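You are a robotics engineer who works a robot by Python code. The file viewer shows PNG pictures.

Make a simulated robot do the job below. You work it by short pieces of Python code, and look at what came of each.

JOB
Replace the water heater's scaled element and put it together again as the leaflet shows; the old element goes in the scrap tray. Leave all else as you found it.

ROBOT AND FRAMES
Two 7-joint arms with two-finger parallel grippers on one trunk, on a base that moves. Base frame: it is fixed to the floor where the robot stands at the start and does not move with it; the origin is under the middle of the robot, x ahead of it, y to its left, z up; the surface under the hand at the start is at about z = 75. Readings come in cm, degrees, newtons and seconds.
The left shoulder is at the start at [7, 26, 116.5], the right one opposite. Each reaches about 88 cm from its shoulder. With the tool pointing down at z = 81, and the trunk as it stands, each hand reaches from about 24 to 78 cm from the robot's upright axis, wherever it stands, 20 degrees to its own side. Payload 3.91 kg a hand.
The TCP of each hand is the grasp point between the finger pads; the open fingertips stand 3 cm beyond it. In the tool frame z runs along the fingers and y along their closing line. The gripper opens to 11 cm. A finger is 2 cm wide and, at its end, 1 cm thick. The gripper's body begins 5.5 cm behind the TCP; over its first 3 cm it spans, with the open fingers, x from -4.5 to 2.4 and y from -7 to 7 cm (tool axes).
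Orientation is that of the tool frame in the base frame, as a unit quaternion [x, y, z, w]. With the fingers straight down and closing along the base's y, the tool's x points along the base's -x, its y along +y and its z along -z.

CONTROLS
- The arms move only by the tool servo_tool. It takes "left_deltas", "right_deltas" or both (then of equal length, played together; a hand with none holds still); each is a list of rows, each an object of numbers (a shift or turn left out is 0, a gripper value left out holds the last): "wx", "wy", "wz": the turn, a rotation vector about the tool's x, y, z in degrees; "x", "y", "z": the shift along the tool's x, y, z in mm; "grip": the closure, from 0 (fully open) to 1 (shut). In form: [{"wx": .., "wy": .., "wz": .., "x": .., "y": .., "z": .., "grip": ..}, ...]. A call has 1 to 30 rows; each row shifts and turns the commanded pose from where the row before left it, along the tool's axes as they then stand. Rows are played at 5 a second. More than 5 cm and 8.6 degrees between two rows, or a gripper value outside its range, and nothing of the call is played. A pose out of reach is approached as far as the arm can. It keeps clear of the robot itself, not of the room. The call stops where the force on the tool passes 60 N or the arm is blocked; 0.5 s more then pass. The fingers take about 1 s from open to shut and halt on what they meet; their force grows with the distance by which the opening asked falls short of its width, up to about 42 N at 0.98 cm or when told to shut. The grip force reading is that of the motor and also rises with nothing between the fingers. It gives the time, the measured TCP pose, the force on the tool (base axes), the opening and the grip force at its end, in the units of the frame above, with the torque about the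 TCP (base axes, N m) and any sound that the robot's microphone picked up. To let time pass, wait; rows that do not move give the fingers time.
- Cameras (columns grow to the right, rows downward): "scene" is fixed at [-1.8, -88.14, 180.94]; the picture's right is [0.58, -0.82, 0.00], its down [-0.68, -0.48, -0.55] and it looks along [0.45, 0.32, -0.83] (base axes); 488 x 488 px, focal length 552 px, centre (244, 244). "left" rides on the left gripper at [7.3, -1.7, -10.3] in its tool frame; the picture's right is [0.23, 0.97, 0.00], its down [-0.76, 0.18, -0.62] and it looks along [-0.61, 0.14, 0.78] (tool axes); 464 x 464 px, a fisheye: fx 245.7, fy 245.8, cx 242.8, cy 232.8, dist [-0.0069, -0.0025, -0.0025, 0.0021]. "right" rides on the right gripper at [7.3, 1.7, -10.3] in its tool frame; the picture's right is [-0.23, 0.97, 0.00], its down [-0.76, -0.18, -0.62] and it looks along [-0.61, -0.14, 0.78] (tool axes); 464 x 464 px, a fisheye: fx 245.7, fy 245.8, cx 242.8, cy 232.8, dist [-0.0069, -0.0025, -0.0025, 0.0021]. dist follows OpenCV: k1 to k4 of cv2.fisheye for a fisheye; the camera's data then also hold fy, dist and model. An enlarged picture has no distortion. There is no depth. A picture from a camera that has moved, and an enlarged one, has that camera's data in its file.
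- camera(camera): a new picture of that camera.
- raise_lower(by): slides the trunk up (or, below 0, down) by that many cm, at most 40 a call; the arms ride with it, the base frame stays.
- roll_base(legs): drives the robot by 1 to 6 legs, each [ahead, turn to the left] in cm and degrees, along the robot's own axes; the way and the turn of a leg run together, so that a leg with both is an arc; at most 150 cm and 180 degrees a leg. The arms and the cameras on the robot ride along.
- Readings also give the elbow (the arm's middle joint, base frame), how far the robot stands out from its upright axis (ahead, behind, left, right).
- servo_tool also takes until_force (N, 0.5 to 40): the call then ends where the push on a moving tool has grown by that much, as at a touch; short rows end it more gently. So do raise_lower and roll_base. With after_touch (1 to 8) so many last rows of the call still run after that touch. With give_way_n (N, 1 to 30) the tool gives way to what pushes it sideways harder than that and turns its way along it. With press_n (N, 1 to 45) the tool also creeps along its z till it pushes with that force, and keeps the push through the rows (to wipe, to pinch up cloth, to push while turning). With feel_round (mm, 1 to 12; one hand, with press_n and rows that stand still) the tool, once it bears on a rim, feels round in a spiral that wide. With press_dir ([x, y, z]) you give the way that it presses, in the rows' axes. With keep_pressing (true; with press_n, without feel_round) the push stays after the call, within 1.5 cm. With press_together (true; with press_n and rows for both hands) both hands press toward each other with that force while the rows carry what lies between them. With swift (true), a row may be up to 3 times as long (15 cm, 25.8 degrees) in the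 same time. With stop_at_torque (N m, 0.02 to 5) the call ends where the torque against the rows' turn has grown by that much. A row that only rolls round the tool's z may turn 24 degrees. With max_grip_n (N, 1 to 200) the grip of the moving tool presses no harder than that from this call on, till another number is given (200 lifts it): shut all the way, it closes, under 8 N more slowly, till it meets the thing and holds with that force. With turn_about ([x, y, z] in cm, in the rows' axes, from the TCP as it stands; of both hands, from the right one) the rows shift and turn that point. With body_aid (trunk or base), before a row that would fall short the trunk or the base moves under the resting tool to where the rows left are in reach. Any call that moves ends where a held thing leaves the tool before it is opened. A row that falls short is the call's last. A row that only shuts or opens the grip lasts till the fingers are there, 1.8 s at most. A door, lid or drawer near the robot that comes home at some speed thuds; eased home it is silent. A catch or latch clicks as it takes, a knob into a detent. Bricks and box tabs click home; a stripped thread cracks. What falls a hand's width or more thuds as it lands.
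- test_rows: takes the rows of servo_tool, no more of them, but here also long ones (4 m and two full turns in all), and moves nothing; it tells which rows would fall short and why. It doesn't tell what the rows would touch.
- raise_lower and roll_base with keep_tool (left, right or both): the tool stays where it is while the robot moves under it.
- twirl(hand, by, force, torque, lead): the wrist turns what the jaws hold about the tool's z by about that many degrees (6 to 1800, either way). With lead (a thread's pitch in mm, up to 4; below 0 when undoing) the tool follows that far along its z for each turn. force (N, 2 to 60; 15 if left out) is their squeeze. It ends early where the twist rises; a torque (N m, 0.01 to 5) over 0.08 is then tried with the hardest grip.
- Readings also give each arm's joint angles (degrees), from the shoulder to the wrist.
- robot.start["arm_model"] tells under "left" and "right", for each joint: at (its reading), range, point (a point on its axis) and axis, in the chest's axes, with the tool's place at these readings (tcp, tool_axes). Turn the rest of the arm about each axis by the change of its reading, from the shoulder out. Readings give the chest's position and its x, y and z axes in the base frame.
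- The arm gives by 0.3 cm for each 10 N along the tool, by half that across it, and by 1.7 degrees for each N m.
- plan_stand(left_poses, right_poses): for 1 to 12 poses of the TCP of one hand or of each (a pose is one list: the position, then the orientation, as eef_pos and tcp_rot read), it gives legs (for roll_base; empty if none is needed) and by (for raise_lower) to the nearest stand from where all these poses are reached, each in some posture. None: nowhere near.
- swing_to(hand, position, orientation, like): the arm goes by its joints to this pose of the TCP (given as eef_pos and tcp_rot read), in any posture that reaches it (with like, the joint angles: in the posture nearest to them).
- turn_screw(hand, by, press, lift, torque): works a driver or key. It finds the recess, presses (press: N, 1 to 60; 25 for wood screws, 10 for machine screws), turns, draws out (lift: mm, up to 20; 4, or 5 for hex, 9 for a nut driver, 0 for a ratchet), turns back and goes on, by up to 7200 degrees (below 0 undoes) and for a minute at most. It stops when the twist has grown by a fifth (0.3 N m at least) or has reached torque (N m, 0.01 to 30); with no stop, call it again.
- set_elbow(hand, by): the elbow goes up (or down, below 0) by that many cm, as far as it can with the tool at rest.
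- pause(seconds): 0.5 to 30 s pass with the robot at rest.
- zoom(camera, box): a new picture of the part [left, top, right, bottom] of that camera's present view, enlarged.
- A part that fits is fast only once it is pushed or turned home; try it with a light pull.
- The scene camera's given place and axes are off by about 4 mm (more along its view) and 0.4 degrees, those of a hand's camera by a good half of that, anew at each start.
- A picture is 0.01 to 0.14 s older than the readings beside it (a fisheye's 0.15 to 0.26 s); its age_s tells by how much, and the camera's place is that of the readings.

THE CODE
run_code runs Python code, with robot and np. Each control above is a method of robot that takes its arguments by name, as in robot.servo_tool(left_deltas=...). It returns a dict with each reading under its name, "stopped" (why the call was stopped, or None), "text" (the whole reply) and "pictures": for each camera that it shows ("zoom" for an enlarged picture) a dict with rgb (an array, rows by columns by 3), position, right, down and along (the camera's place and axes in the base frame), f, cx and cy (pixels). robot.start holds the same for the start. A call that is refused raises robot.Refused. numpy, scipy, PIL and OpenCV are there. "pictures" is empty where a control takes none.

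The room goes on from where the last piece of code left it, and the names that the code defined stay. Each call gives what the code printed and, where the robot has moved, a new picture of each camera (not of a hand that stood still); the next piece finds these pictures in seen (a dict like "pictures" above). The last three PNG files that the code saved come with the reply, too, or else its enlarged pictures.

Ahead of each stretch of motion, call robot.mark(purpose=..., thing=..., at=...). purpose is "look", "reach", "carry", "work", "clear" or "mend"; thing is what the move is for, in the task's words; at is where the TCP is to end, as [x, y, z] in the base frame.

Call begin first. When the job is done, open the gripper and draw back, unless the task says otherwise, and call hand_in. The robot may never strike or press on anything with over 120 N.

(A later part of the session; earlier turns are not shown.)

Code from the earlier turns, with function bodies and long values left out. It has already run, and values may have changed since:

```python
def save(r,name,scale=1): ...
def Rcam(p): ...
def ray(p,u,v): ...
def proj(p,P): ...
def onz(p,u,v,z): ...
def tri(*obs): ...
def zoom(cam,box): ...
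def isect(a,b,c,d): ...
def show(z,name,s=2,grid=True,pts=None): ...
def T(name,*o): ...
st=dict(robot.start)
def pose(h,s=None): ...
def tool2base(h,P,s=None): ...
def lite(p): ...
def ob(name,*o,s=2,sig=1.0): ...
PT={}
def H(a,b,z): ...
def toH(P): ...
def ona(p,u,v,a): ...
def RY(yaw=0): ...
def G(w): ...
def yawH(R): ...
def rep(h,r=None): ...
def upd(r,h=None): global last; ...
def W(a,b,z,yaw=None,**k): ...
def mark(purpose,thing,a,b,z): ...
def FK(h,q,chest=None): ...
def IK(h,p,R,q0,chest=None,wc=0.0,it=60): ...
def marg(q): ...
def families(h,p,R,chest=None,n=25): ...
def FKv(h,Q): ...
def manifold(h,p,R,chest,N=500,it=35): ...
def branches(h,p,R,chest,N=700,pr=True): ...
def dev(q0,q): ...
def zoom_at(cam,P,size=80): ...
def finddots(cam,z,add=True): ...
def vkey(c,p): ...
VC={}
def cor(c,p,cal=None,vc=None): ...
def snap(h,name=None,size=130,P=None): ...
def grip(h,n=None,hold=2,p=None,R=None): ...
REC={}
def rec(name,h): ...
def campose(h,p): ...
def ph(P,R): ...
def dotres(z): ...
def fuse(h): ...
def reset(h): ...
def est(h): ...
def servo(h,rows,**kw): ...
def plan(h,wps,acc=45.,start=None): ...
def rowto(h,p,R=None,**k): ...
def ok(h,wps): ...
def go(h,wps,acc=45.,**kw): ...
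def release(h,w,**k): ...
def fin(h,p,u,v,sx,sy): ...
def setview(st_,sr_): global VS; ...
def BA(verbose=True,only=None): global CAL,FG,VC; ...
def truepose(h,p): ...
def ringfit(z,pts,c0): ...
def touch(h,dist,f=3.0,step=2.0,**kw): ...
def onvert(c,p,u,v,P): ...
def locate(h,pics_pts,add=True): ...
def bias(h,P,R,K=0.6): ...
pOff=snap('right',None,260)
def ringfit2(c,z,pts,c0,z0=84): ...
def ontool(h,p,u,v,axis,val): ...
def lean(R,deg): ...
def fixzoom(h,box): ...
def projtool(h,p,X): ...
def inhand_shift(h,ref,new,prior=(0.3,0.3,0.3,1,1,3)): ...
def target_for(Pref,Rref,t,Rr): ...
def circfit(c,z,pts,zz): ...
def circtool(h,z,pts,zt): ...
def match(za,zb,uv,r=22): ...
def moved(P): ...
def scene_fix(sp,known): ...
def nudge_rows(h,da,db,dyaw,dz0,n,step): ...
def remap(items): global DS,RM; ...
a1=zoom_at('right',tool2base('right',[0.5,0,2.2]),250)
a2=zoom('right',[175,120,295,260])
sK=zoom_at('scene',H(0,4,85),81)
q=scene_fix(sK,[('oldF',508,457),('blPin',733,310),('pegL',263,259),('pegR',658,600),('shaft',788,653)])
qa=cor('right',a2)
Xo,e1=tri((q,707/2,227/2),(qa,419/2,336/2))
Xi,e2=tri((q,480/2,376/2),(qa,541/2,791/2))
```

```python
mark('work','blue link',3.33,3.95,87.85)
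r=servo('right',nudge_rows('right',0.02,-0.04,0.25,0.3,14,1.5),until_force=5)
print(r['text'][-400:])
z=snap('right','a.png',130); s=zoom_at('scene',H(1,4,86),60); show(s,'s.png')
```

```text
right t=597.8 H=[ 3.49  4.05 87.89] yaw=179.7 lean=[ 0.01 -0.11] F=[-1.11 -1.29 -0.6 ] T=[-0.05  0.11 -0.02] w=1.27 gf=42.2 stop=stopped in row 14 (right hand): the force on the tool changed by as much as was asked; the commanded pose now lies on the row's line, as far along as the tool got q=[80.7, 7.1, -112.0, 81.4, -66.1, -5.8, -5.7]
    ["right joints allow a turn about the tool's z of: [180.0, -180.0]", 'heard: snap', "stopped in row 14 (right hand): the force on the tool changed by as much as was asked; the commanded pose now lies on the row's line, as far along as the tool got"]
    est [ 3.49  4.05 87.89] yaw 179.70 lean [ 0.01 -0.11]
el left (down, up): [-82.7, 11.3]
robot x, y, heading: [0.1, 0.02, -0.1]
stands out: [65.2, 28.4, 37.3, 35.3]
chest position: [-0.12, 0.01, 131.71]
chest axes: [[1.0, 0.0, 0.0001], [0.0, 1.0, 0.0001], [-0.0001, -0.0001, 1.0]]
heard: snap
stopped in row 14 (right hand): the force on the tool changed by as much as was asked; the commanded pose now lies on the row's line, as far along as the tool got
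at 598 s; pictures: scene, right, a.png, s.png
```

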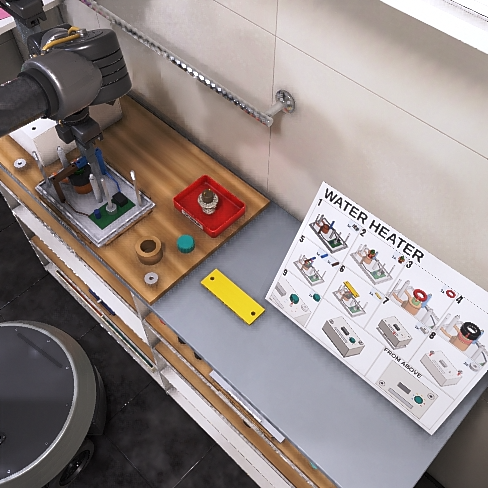

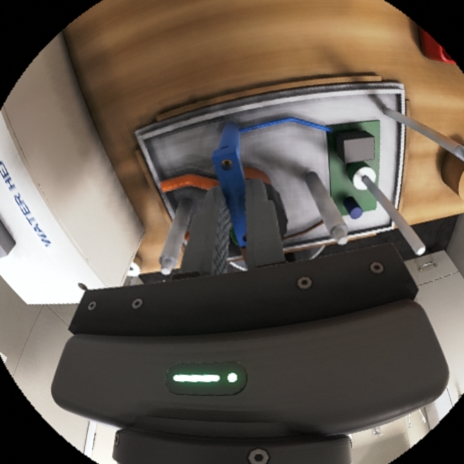

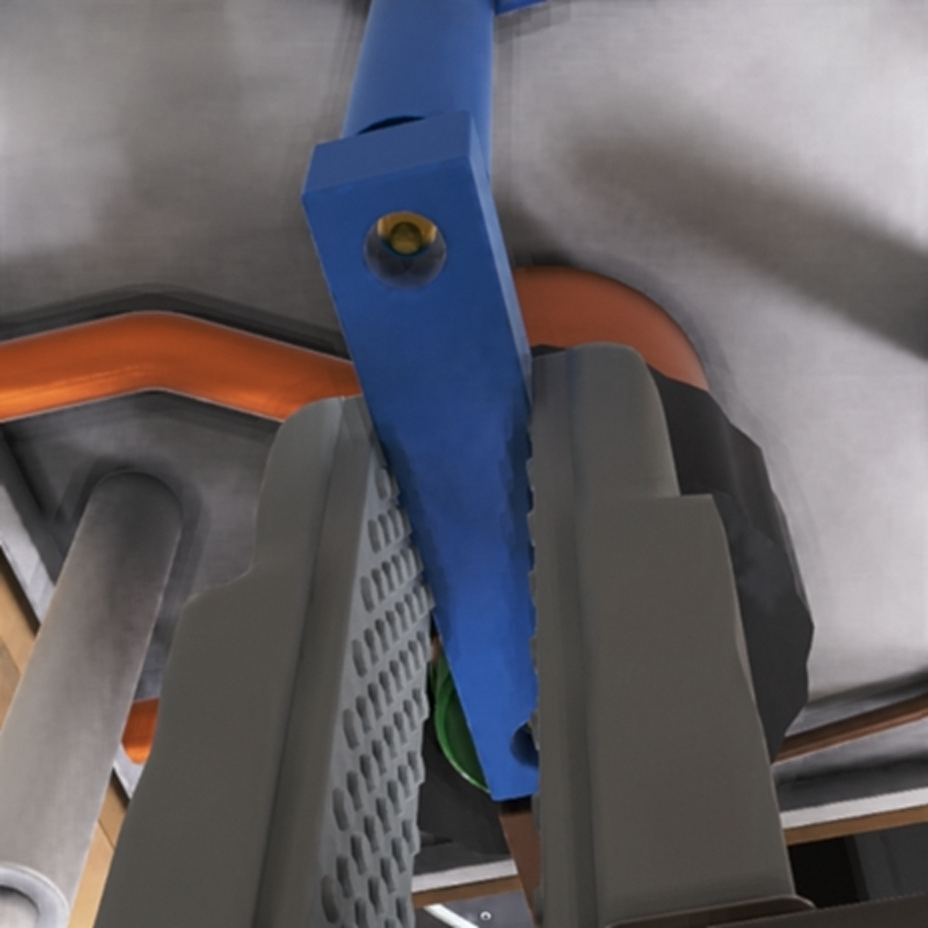

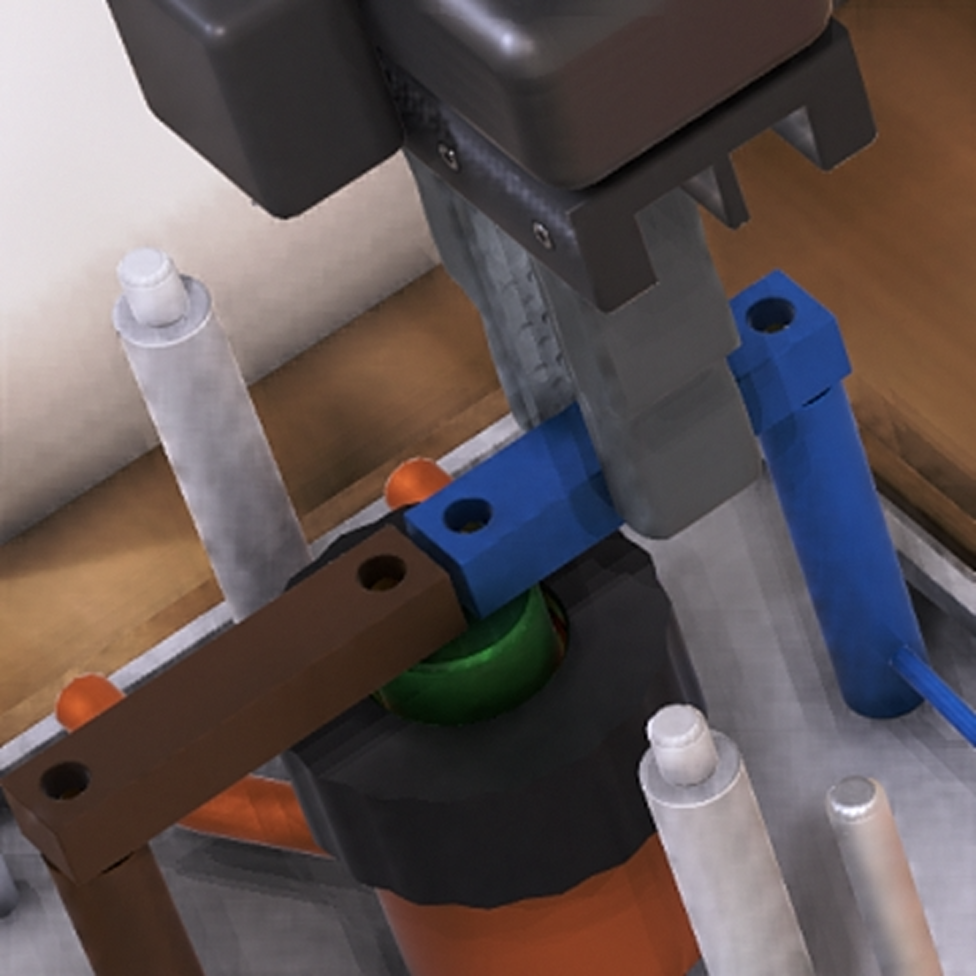

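```python
mark('work','blue link',3.45,4.05,87.95)
r=servo('right',[{'z':-0.6},{},{}])
print(REC.keys()); print({k:(ph(*v) if isinstance(v,(tuple,list)) and len(v)==2 else v) for k,v in REC.items()})
show(pOff,'p.png')
```

```text
right t=598.5 H=[ 3.35  4.05 87.85] yaw=179.7 lean=[ 0.01 -0.11] F=[-2.06 -1.04 -2.6 ] T=[-0.06  0.09 -0.01] w=1.27 gf=41.6 stop=None q=[80.7, 7.1, -112.0, 81.2, -66.1, -5.7, -5.8]
    ["right joints allow a turn about the tool's z of: [180.0, -180.0]"]
    est [ 3.41  4.05 87.9 ] yaw 179.70 lean [ 0.01 -0.11]
dict_keys(['knob_on', 'knob_off', 'nutR_on', 'nutR_free', 'nutR_off', 'nutL_on', 'nutL_free', 'nutL_off', 'cover_on', 'cover_on_m', 'cover_up', 'cover_off', 'plate_on', 'plate_off', 'blue_on', 'blue_on_true', 'blue_off', 'brown_on', 'brown_on_true', 'brown_off', 'black_on', 'black_free', 'black_off', 'ring_on', 'ring_off', 'elem_on', 'elem_on_true', 'new_off'])
{'knob_on': (array([ 45.82, -18.08,  90.75]), Rotation.from_matrix(array([[-0.16, -0.99, -0.  ],
                            [-0.99,  0.16, -0.01],
                            [ 0.01,  0.  , -1.  ]])), 3.9), 'knob_off': (array([ 48.4 , -37.85,  79.97]), Rotation.from_matrix(array([[-0.16, -0.99,  0.  ],
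                            [-0.99,  0.16,  0.  ],
                            [-0.  ,  0.  , -1.  ]])), 3.9), 'nutR_on': (array([ 51.21, -22.25,  90.95]), Rotation.from_matrix(array([[-0.16, -0.99, -0.  ],
                            [-0.99,  0.16, -0.  ],
                            [ 0.  ,  0.  , -1.  ]])), 3), 'nutR_free': (array([ 51.15, -22.28,  92.18]), Rotation.from_matrix(array([[-0.66,  0.75,  0.  ],
                            [ 0.75,  0.66,  0.02],
                            [ 0.01,  0.01, -1.  ]])), 2.92), 'nutR_off': (array([ 36.79, -37.56,  80.45]), Rotation.from_matrix(array([[ 0.16,  0.99, -0.  ],
                            [ 0.99, -0.16,  0.  ],
                            [ 0.  , -0.  , -1.  ]])), 2.83), 'nutL_on': (array([42.81, -0.38, 91.09]), Rotation.from_matrix(array([[ 0.16,  0.99,  0.  ],
                            [ 0.99, -0.16, -0.  ],
                            [ 0.  ,  0.  , -1.  ]])), 3), 'nutL_free': (array([42.92, -0.23, 92.23]), Rotation.from_matrix(array([[-0.87,  0.48, -0.01],
                            [ 0.48,  0.87,  0.01],
                            [ 0.02,  0.  , -1.  ]])), 2.91), 'nutL_off': (array([43.51, 10.57, 80.28]), Rotation.from_matrix(array([[ 0.15,  0.99,  0.  ],
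                            [ 0.99, -0.15,  0.  ],
                            [ 0.  ,  0.  , -1.  ]])), 2.85), 'cover_on': (array([ 46.97, -11.  ,  91.11]), Rotation.from_matrix(array([[ 0.16,  0.99, -0.  ],
                            [ 0.99, -0.16,  0.  ],
                            [ 0.  , -0.  , -1.  ]])), 2.54), 'cover_on_m': (array([ 46.93, -11.13,  91.16]), Rotation.from_matrix(array([[ 0.16,  0.99, -0.  ],
                            [ 0.99, -0.16,  0.  ],
                            [ 0.  , -0.  , -1.  ]])), 2.54), 'cover_up': (array([ 46.97, -10.96,  94.08]), Rotation.from_matrix(array([[ 0.16,  0.99, -0.  ],
                            [ 0.99, -0.16,  0.  ],
                            [-0.  , -0.  , -1.  ]])), 2.54), 'cover_off': (array([60.21, 12.06, 90.41]), Rotation.from_matrix(array([[-0.99,  0.16,  0.  ],
                            [ 0.16,  0.99, -0.  ],
                            [-0.  , -0.  , -1.  ]])), 2.54), 'plate_on': (array([47.7 , -7.29, 88.97]), Rotation.from_matrix(array([[ 0.16,  0.99,  0.  ],
                            [ 0.99, -0.16, -0.  ],
                            [-0.  ,  0.  , -1.  ]])), 4.69), 'plate_off': (array([ 44.55, -53.38,  78.  ]), Rotation.from_matrix(array([[ 0.16,  0.99, -0.  ],
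                            [ 0.99, -0.16, -0.  ],
                            [-0.  , -0.  , -1.  ]])), 4.69), 'blue_on': (array([51.06, -7.78, 87.84]), Rotation.from_matrix(array([[ 0.99, -0.16,  0.  ],
                            [-0.16, -0.99,  0.  ],
                            [-0.  , -0.  , -1.  ]])), 1.25), 'blue_on_true': '[ 3.39  4.07 87.75] yaw -179.95 lean [-0.03 -0.03]', 'blue_off': (array([ 34.1 , -63.92,  77.97]), Rotation.from_matrix(array([[ 0.99, -0.16,  0.  ],
                            [-0.16, -0.99,  0.  ],
                            [-0.  , -0.  , -1.  ]])), 1.25), 'brown_on': (array([44.31, -6.68, 87.78]), Rotation.from_matrix(array([[ 0.99, -0.16, -0.  ],
                            [-0.16, -0.99,  0.  ],
                            [-0.  , -0.  , -1.  ]])), 1.29), 'brown_on_true': '[-3.46  4.04 87.76] yaw 179.57 lean [0.1  0.11]', 'brown_off': (array([ 34.92, -58.95,  78.21]), Rotation.from_matrix(array([[ 0.99, -0.16, -0.  ],
                            [-0.16, -0.99, -0.  ],
                            [-0.  ,  0.  , -1.  ]])), 1.25), 'black_on': (array([47.65, -7.23, 85.22]), Rotation.from_matrix(array([[ 0.99, -0.16, -0.  ],
                            [-0.16, -0.99,  0.  ],
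                            [-0.  ,  0.  , -1.  ]])), 5.85), 'black_free': '[ 0.    3.96 86.42] yaw -20.42 lean [-0.01  0.28]', 'black_off': (array([ 35.82, -53.56,  79.01]), Rotation.from_matrix(array([[ 0.16,  0.99, -0.  ],
                            [ 0.99, -0.16, -0.  ],
                            [-0.  ,  0.  , -1.  ]])), 5.85), 'ring_on': (array([47.67, -7.24, 85.46]), Rotation.from_matrix(array([[ 0.16,  0.99, -0.  ],
                            [ 0.99, -0.16, -0.  ],
                            [-0.  , -0.  , -1.  ]])), 4.6), 'ring_off': (array([ 36.87, -46.45,  78.07]), Rotation.from_matrix(array([[ 0.16,  0.99, -0.  ],
                            [ 0.99, -0.16,  0.  ],
                            [ 0.  , -0.  , -1.  ]])), 4.6), 'elem_on': (array([47.62, -7.26, 85.91]), Rotation.from_matrix(array([[ 0.16,  0.99, -0.  ],
                            [ 0.99, -0.16, -0.  ],
                            [-0.  , -0.  , -1.  ]])), 2.45), 'elem_on_true': '[-0.11  4.01 85.96] yaw -90.18 lean [ 0.05 -0.15]', 'new_off': (array([ 42.01, -32.71,  85.05]), Rotation.from_matrix(array([[ 0.16,  0.99,  0.  ],
                            [ 0.99, -0.16,  0.  ],
                            [ 0.  ,  0.  , -1.  ]])), 2.49)}
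at 599 s; pictures: scene, p.png
```

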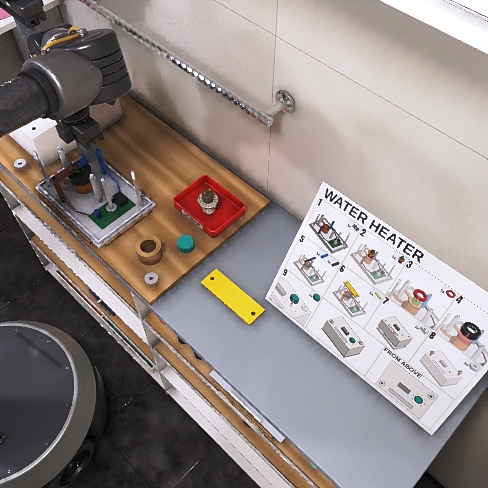

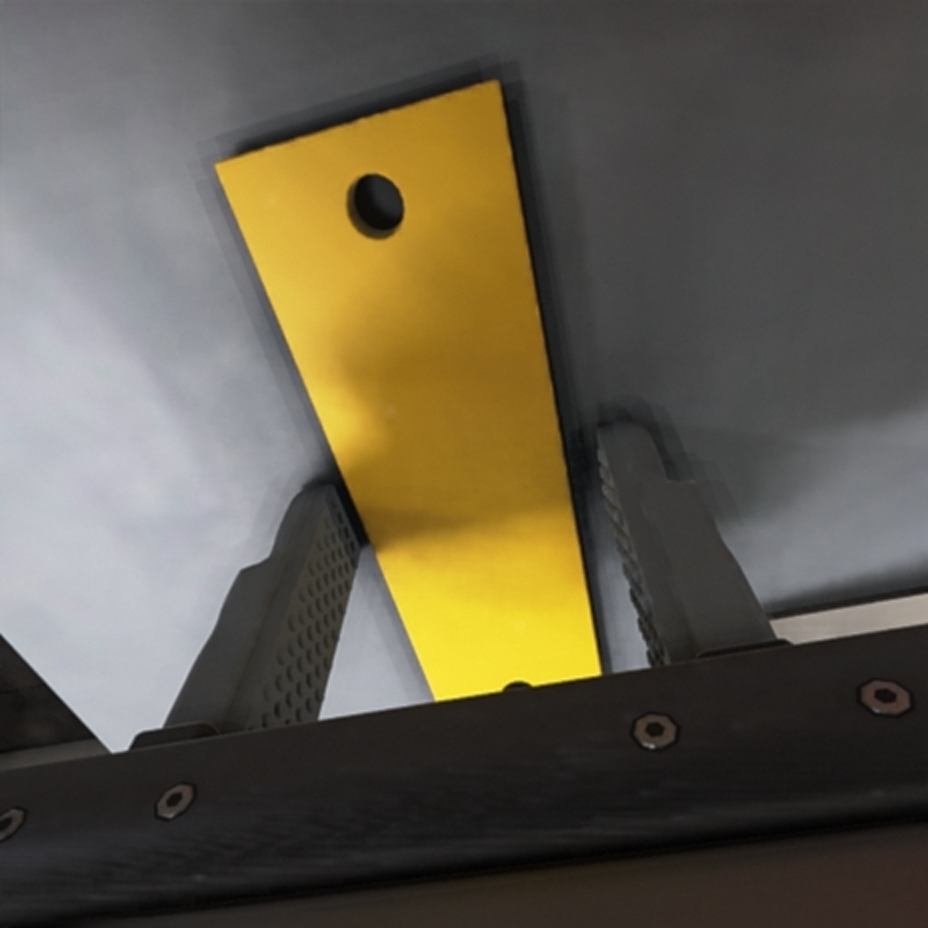

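```python
mark('clear','blue link',3.4,4.05,95)
release('right',3.2)
pp=toH(REC['plate_off'][0]); print(pp)
mark('reach','yellow plate',pp[0],pp[1],81)
r=go('right',[W(3.4,4.05,91,179.7,v=10,r=1),W(3.4,2,96,179.7,v=18,r=3),W(pp[0],-32,96,-100,w=6.2,v=24,r=6),W(pp[0],pp[1],88,-90,w=6.2,v=14,r=3),W(pp[0],pp[1],81,-90,w=6.2,v=8)],acc=32)
z=snap('right','a.png',200); s=zoom_at('scene',H(0,4,86),70); show(s,'s.png')
```

```text
right t=599.1 H=[ 3.57  4.07 88.03] yaw=179.7 lean=[ 0.12 -0.11] F=[-0.18 -0.13 -0.1 ] T=[ 0.05 -0.03  0.03] w=3.17 gf=0.0 stop=None q=[80.8, 7.1, -111.9, 81.3, -66.1, -5.7, -5.8]
    ["right joints allow a turn about the tool's z of: [180.0, -180.0]", 'heard: pop']
    est [ 3.48  4.06 87.95] yaw 179.70 lean [ 0.06 -0.11]
[  4.15 -41.98  78.  ]
right t=604.5 H=[  4.24 -42.14  80.87] yaw=-90.2 lean=[-0.06 -0.25] F=[0.65 1.02 0.7 ] T=[-0.05  0.    0.01] w=6.12 gf=0.1 stop=None q=[75.6, 57.6, -123.1, 78.0, -44.3, 0.8, -147.5]
    ["right joints allow a turn about the tool's z of: [340.0, -30.0]"]
    est [  4.18 -42.04  80.95] yaw -90.08 lean [-0.02 -0.09]
at 605 s; pictures: scene, right, a.png, s.png
```

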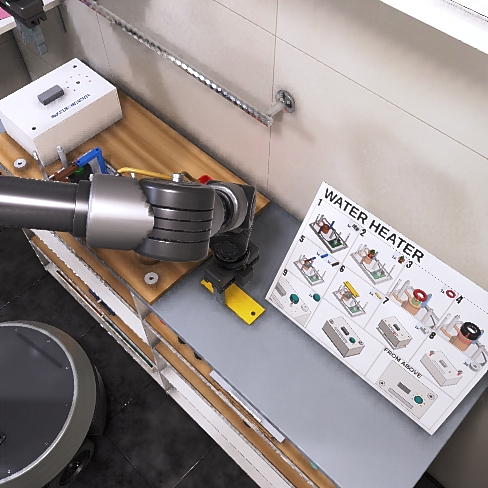

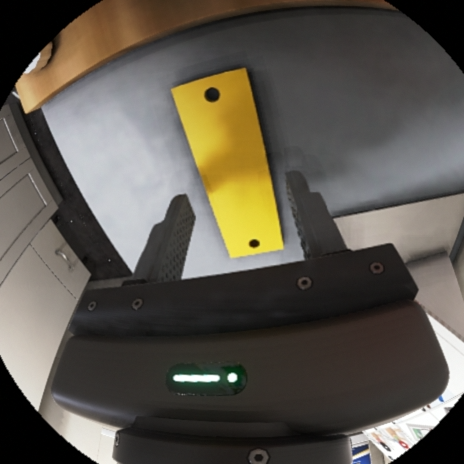

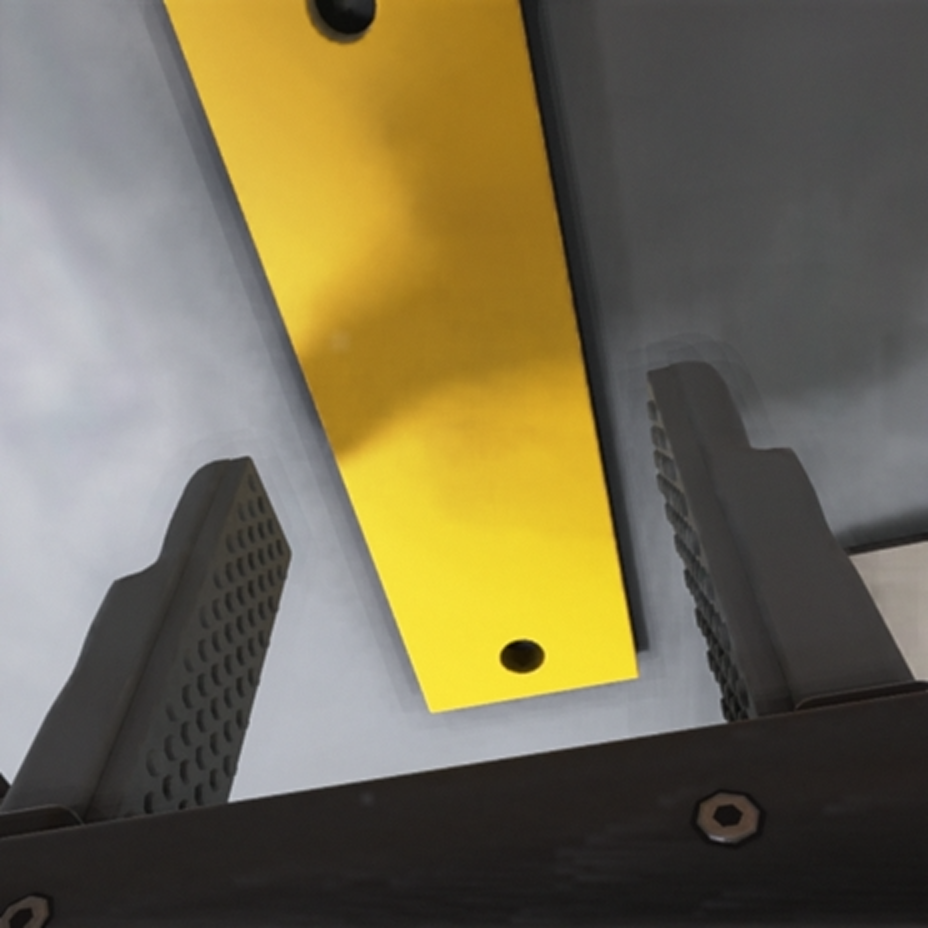

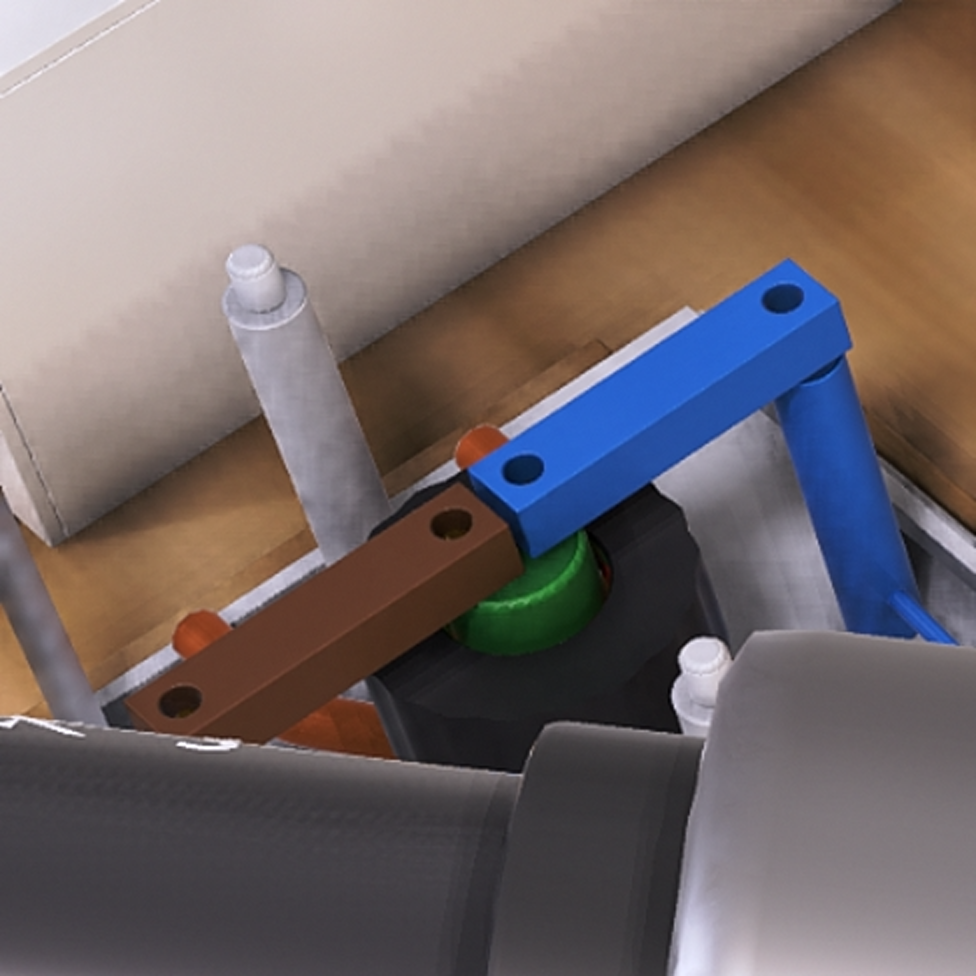

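```python
sB=zoom_at('scene',H(0,4,86),60); show(cor('scene',sB),'s.png',pts=[PT[k] for k in ('blH','blI','brH','brI','pegL','blC1','blC2')])
lB=zoom_at('left',H(0,4,86),110); show(cor('left',lB),'l.png',pts=[PT[k] for k in ('blH','blI','brH','brI','pegL','pegR','blC1','blC2')])
for yaw in (0,-45,-90):
    rows=plan('left',[W(6,12,99,yaw*0.7,w=0.0,v=16,r=4),W(3.25,3.96,94,yaw,w=0,v=10,r=2),W(3.25,3.96,88.5,yaw,w=0,v=8)],acc=30)
    print(yaw,len(rows),robot.test_rows(left_deltas=rows[:30])['text'])
rep('left')
```

```text
0 15 every row is in reach
-45 16 every row is in reach
-90 25 every row is in reach
left t=604.5 H=[  9.16  25.16 104.36] yaw=-0.3 lean=[ 0.37 -0.32] F=[-0.05  0.3  -0.3 ] T=[ 0.   -0.01 -0.02] w=4.75 gf=0.1 stop=None q=[100.3, 9.5, -113.0, 74.2, -71.6, 15.4, 145.8]
    ["right joints allow a turn about the tool's z of: [340.0, -30.0]"]
at 605 s; pictures: scene, s.png, l.png
```

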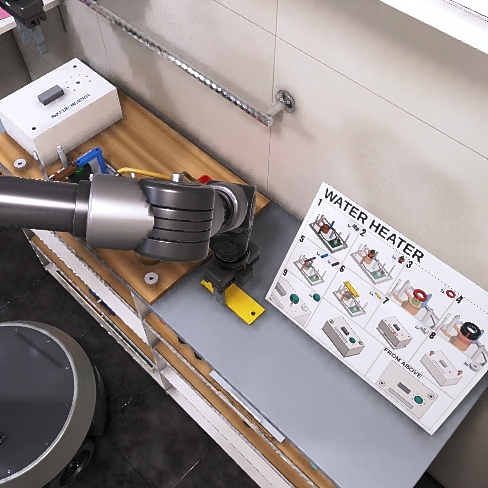

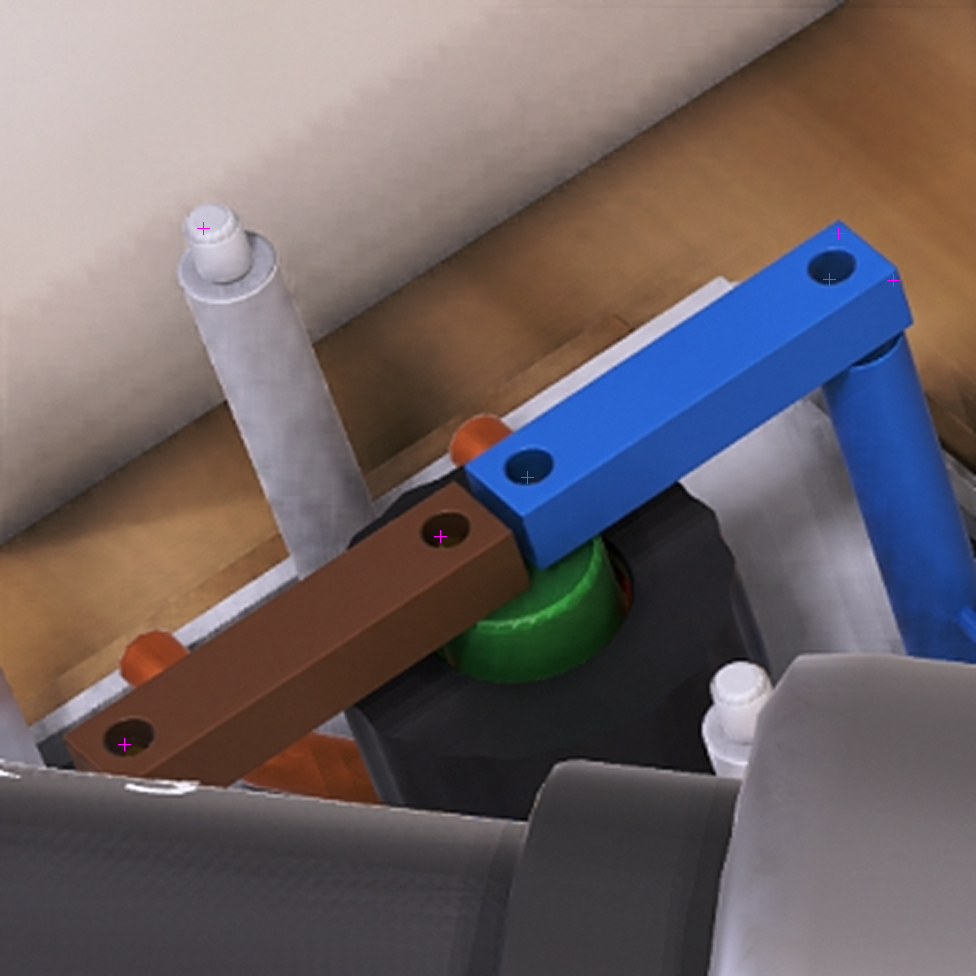

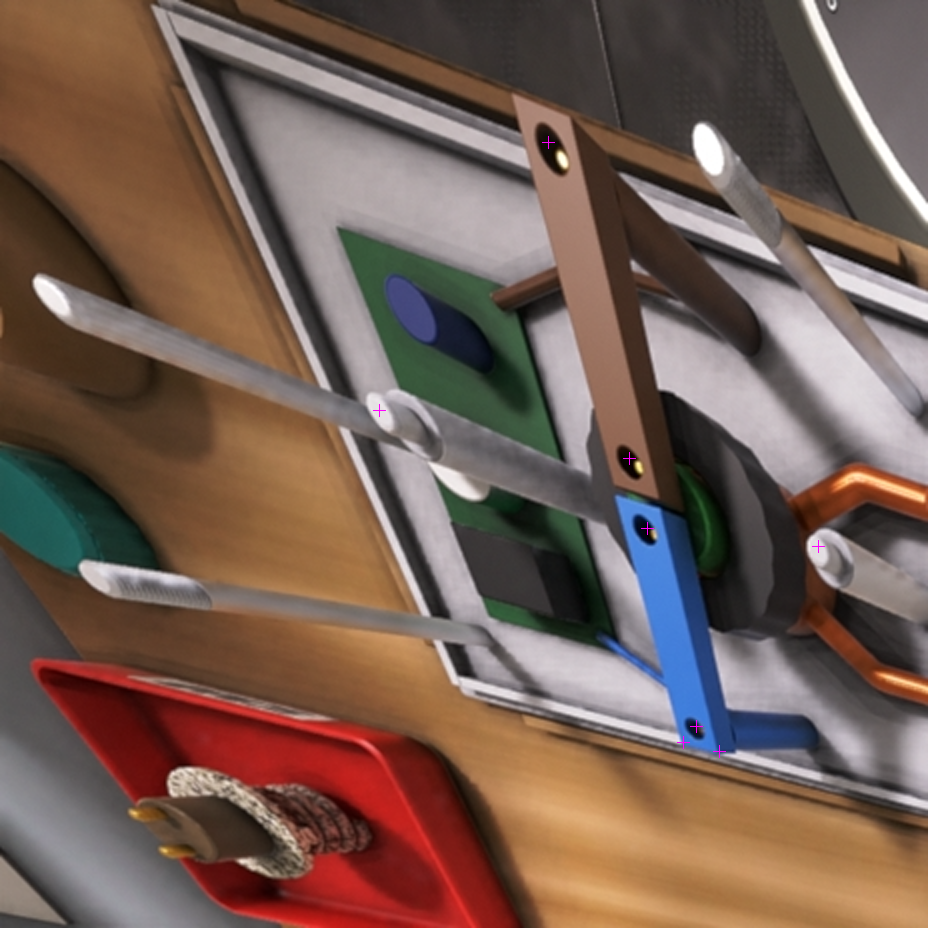

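```python
print([ (j['at'],j['range']) for j in robot.start['arm_model']['left']['joints']] if 'joints' in robot.start['arm_model']['left'] else robot.start['arm_model']['left'])
print(st['right_elbow'] if 'right_elbow' in st else [k for k in st if 'elbow' in k])
mark('mend','blue link',3.25,3.96,90.8)
r=go('left',[W(3.6,6,98,0,w=3.2,v=16,r=4),W(3.25,3.96,94,0,w=3.2,v=9,r=1.5),W(3.25,3.96,90.8,0,w=3.2,v=6)],acc=28)
m1=snap('left','a.png',220)
show(cor('left',m1),'a.png',pts=[PT[k] for k in ('blH','blI','brH','brI','pegL','pegR','shaft')])
```

```text
{'at': [125.55, 5.4, -121.35, 63.72, -83.65, 43.33, 140.68], 'range': [[-66.0, 170.0], [-23.0, 147.0], [-147.0, 147.0], [2.0, 144.0], [-84.0, 84.0], [-115.0, 115.0], [-172.0, 172.0]], 'point': [[6.98, 18.79, 0.01], [6.98, 26.03, 0.01], [16.17, 27.1, 6.58], [38.77, 26.95, 20.75], [56.49, 11.66, 20.99], [60.6, 15.03, 15.35], [60.6, 15.03, 9.85]], 'axis': [[0.0, -1.0, 0.0001], [-0.5816, 0.0001, 0.8135], [-0.8099, -0.0942, -0.579], [0.4568, 0.5179, -0.7233], [-0.5633, -0.4609, -0.6858], [-0.6337, 0.7735, 0.0007], [0.0009, -0.0001, 1.0]], 'slides': [False, False, False, False, False, False, False], 'tcp': [60.58, 15.03, -3.65], 'tool_axes': [[-1.0, -0.0001, 0.0009], [0.0, 1.0, 0.0001], [-0.0009, 0.0001, -1.0]]}
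[28.23, -56.8, 124.24]
left t=607.8 H=[ 3.3   4.09 90.76] yaw=-0.2 lean=[0. 0.] F=[ 0.15  0.33 -0.4 ] T=[-0.02  0.01 -0.01] w=3.23 gf=0.0 stop=None q=[82.9, -16.9, -114.6, 58.7, -67.1, 5.4, 158.9]
    ["left joints allow a turn about the tool's z of: [350.0, -20.0]"]
    est [ 3.27  4.   90.79] yaw -0.06 lean [0. 0.]
at 608 s; pictures: scene, left, a.png
```

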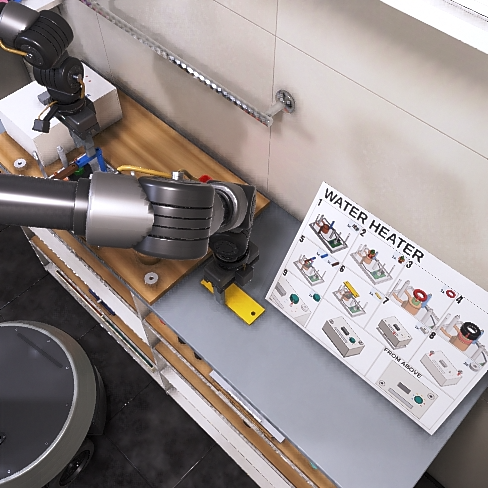

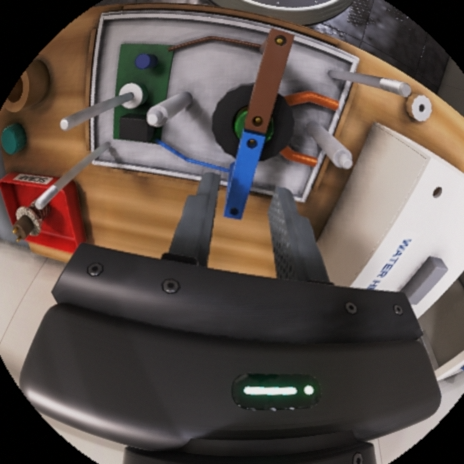

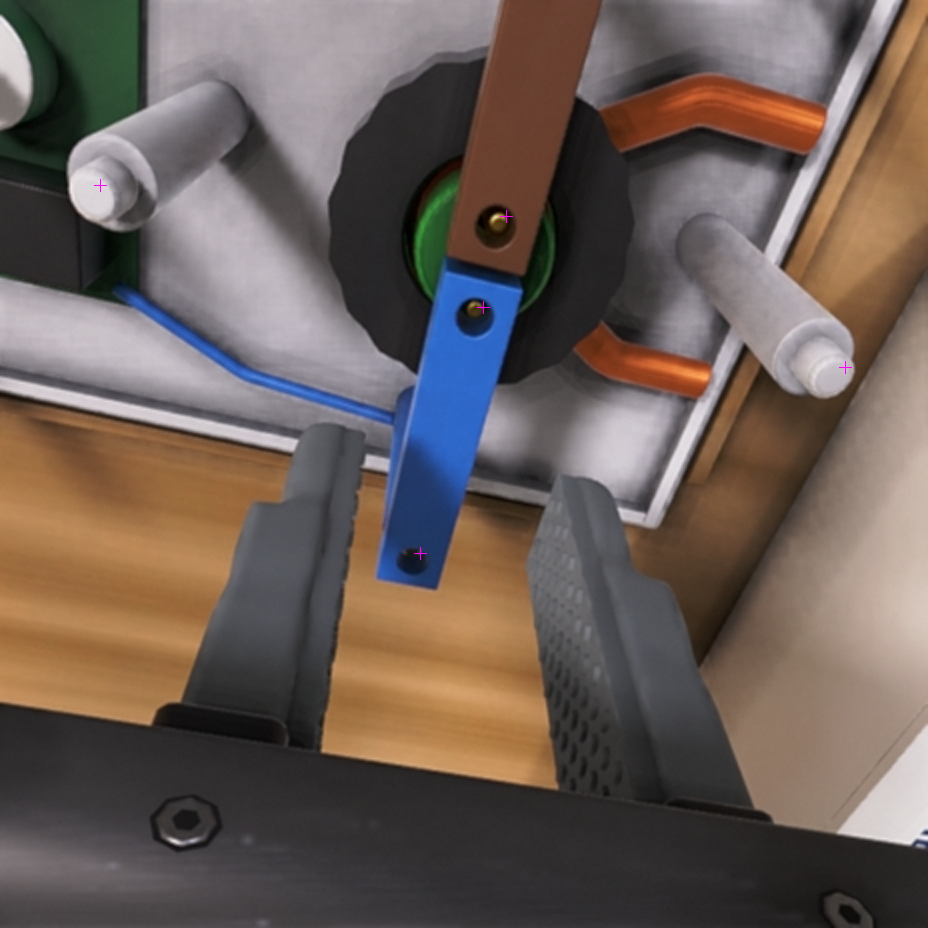

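```python
P,R=locate('left',[(m1,'brI',496,226),(m1,'pegL',828,375),(m1,'pegR',94,194),(m1,'blI',475,317),(m1,'blH',412,560)])
for zt in (4.8,4.9,5.0,5.1): print(zt,ontool('left',m1,475,317,2,zt),ontool('left',m1,412,560,2,zt),ontool('left',m1,496,226,2,zt))
```

```text
true [ 3.17  4.12 90.93] yaw -0.05 lean [-0.08 -0.14] res [ 0.  -0.   1.4  0.1 -0.3  1.  -0.6 -0.8 -0.  -1. ] | est [ 3.27  4.   90.79] yaw -0.06 lean [0. 0.]
4.8 [ 2.68 -0.17  4.8 ] [-2.56 -0.19  4.8 ] [ 4.18 -0.2   4.8 ]
4.9 [ 2.65 -0.16  4.9 ] [-2.63 -0.18  4.9 ] [ 4.16 -0.19  4.9 ]
5.0 [ 2.62 -0.15  5.  ] [-2.69 -0.17  5.  ] [ 4.14 -0.18  5.  ]
5.1 [ 2.59 -0.13  5.1 ] [-2.76 -0.16  5.1 ] [ 4.12 -0.17  5.1 ]
at 608 s; pictures: none, as the robot has not moved
```

```python
mark('mend','blue link',3.25,3.9,87.8)
r=servo('left',[{'x':-0.4,'y':-1.4,'z':5},{'z':5},{'z':5},{'z':5},{'z':5},{'z':4.5}],until_force=4)
if not r['stopped']:
    r=grip('left',200)
    m2=snap('left','a.png',130)
    if 'snap' not in r['text']:
        r=servo('left',[{'z':0.7}]*8,until_force=8)
    m3=snap('left','b.png',130)
    s=zoom_at('scene',H(0,4,86),60); show(cor('scene',s),'s.png',pts=[PT[k] for k in ('blH','blI','brH','brI','pegL','blC1','blC2')])
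```

```text
left t=609.5 H=[ 3.22  3.85 87.97] yaw=-0.2 lean=[ 0.01 -0.11] F=[0.1  0.02 0.  ] T=[0.02 0.01 0.03] w=3.23 gf=0.0 stop=None q=[78.4, -18.0, -113.7, 52.8, -67.3, 2.8, 154.4]
    ["left joints allow a turn about the tool's z of: [340.0, -30.0]"]
    est [ 3.28  3.86 87.88] yaw -0.10 lean [ 0.   -0.04]
left t=610.7 H=[ 3.23  3.8  87.94] yaw=-0.2 lean=[0. 0.] F=[-0.24  0.26  0.  ] T=[-0.01  0.01  0.01] w=1.28 gf=42.3 stop=None q=[78.3, -18.1, -113.7, 52.6, -67.3, 2.8, 154.4]
    ["left joints allow a turn about the tool's z of: [340.0, -30.0]"]
    est [ 3.26  3.84 87.9 ] yaw -0.13 lean [ 0.   -0.02]
left t=612.2 H=[ 3.28  3.89 87.83] yaw=-0.2 lean=[ 0.01 -0.11] F=[-0.75  0.89 -0.2 ] T=[-0.05 -0.03  0.04] w=1.28 gf=41.7 stop=stopped in row 5 (left hand): the force on the tool changed by as much as was asked; the commanded pose now lies on the row's line, as far along as the tool got q=[78.2, -18.0, -113.6, 52.7, -67.2, 2.6, 154.3]
    ["left joints allow a turn about the tool's z of: [340.0, -30.0]", 'heard: snap', "stopped in row 5 (left hand): the force on the tool changed by as much as was asked; the commanded pose now lies on the row's line, as far along as the tool got"]
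    est [ 3.28  3.89 87.83] yaw -0.19 lean [ 0.01 -0.11]
at 612 s; pictures: scene, left, a.png, b.png, s.png
```

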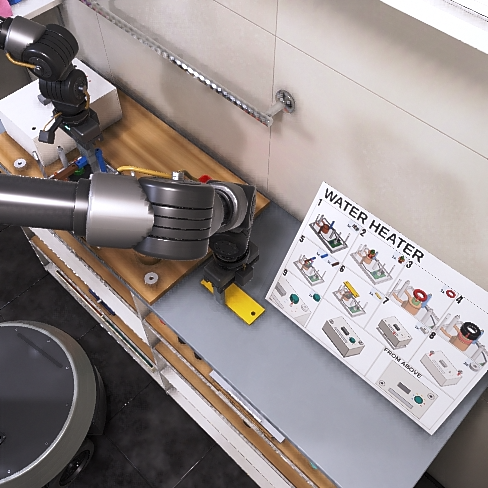

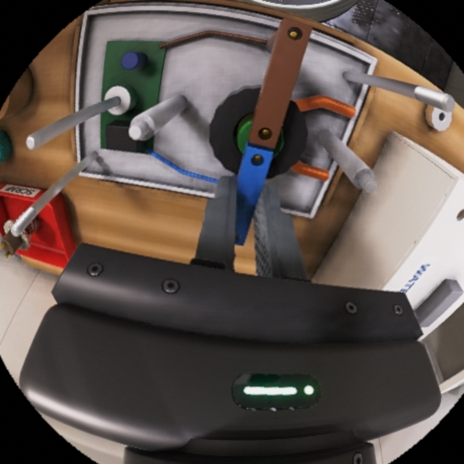

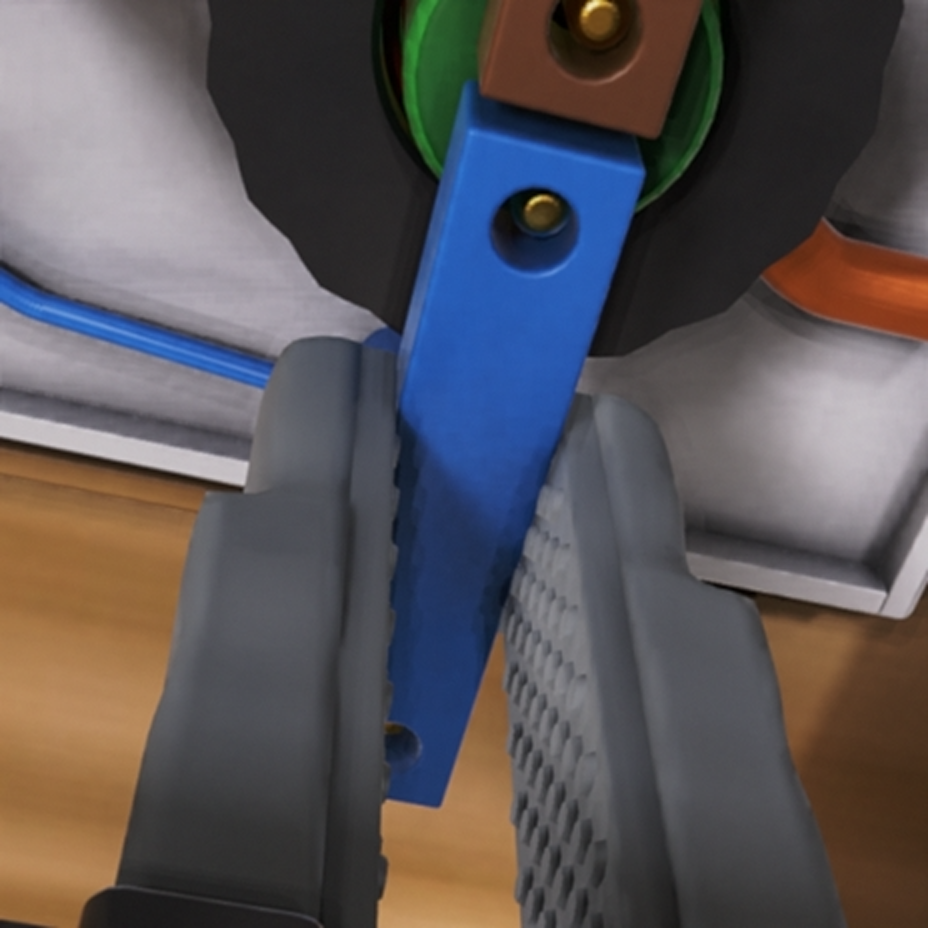

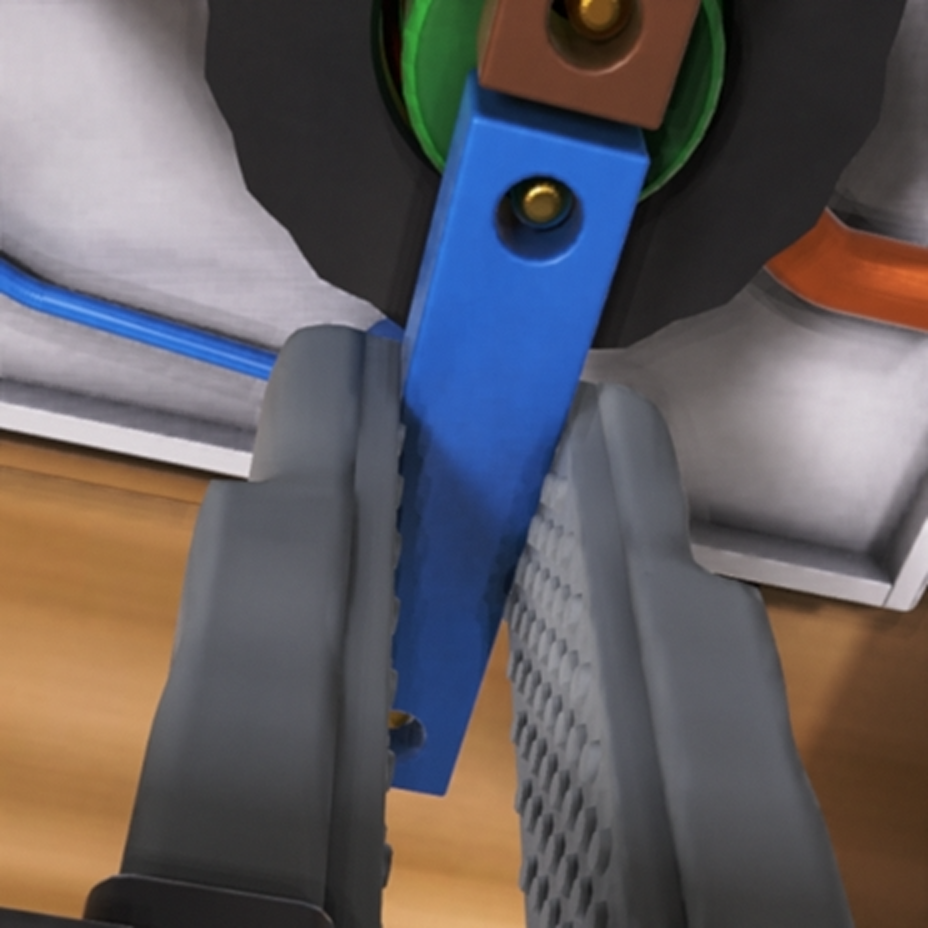

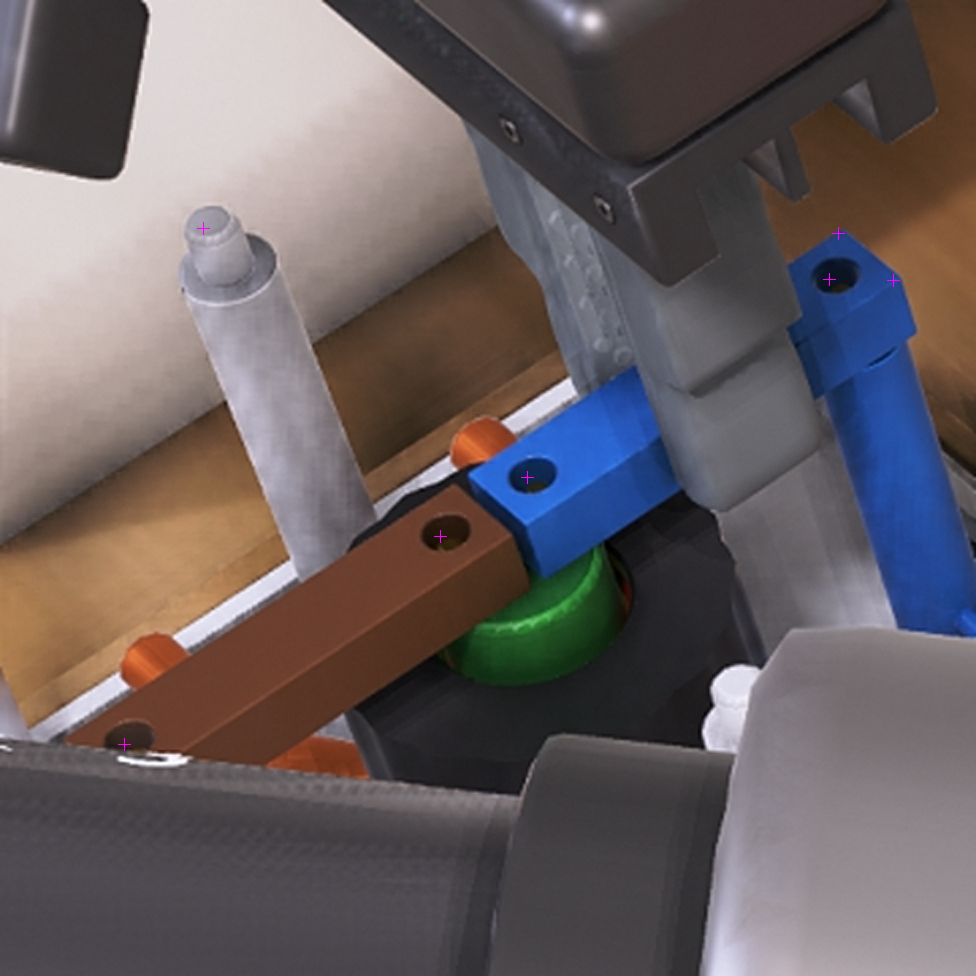

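```python
mark('clear','blue link',3.28,3.89,87.83)
r=release('left',3.2)
s=zoom_at('scene',H(0,4,86),60); show(cor('scene',s),'s.png',pts=[PT[k] for k in ('blH','blI','brH','brI','pegL','blC1','blC2')])
z=zoom_at('right',H(4.15,-41.98,75.8),260); show(z,'p.png'); pA=z
```

```text
left t=613.1 H=[ 3.28  3.72 87.79] yaw=-0.2 lean=[ 0.12 -0.11] F=[-0.48 -0.79 -0.5 ] T=[ 0.01 -0.02 -0.01] w=3.18 gf=0.1 stop=None q=[78.2, -18.0, -113.5, 52.9, -67.3, 2.5, 154.5]
    ["left joints allow a turn about the tool's z of: [340.0, -30.0]"]
    est [ 3.28  3.8  87.81] yaw -0.19 lean [ 0.07 -0.11]
at 613 s; pictures: scene, left, s.png, p.png
```

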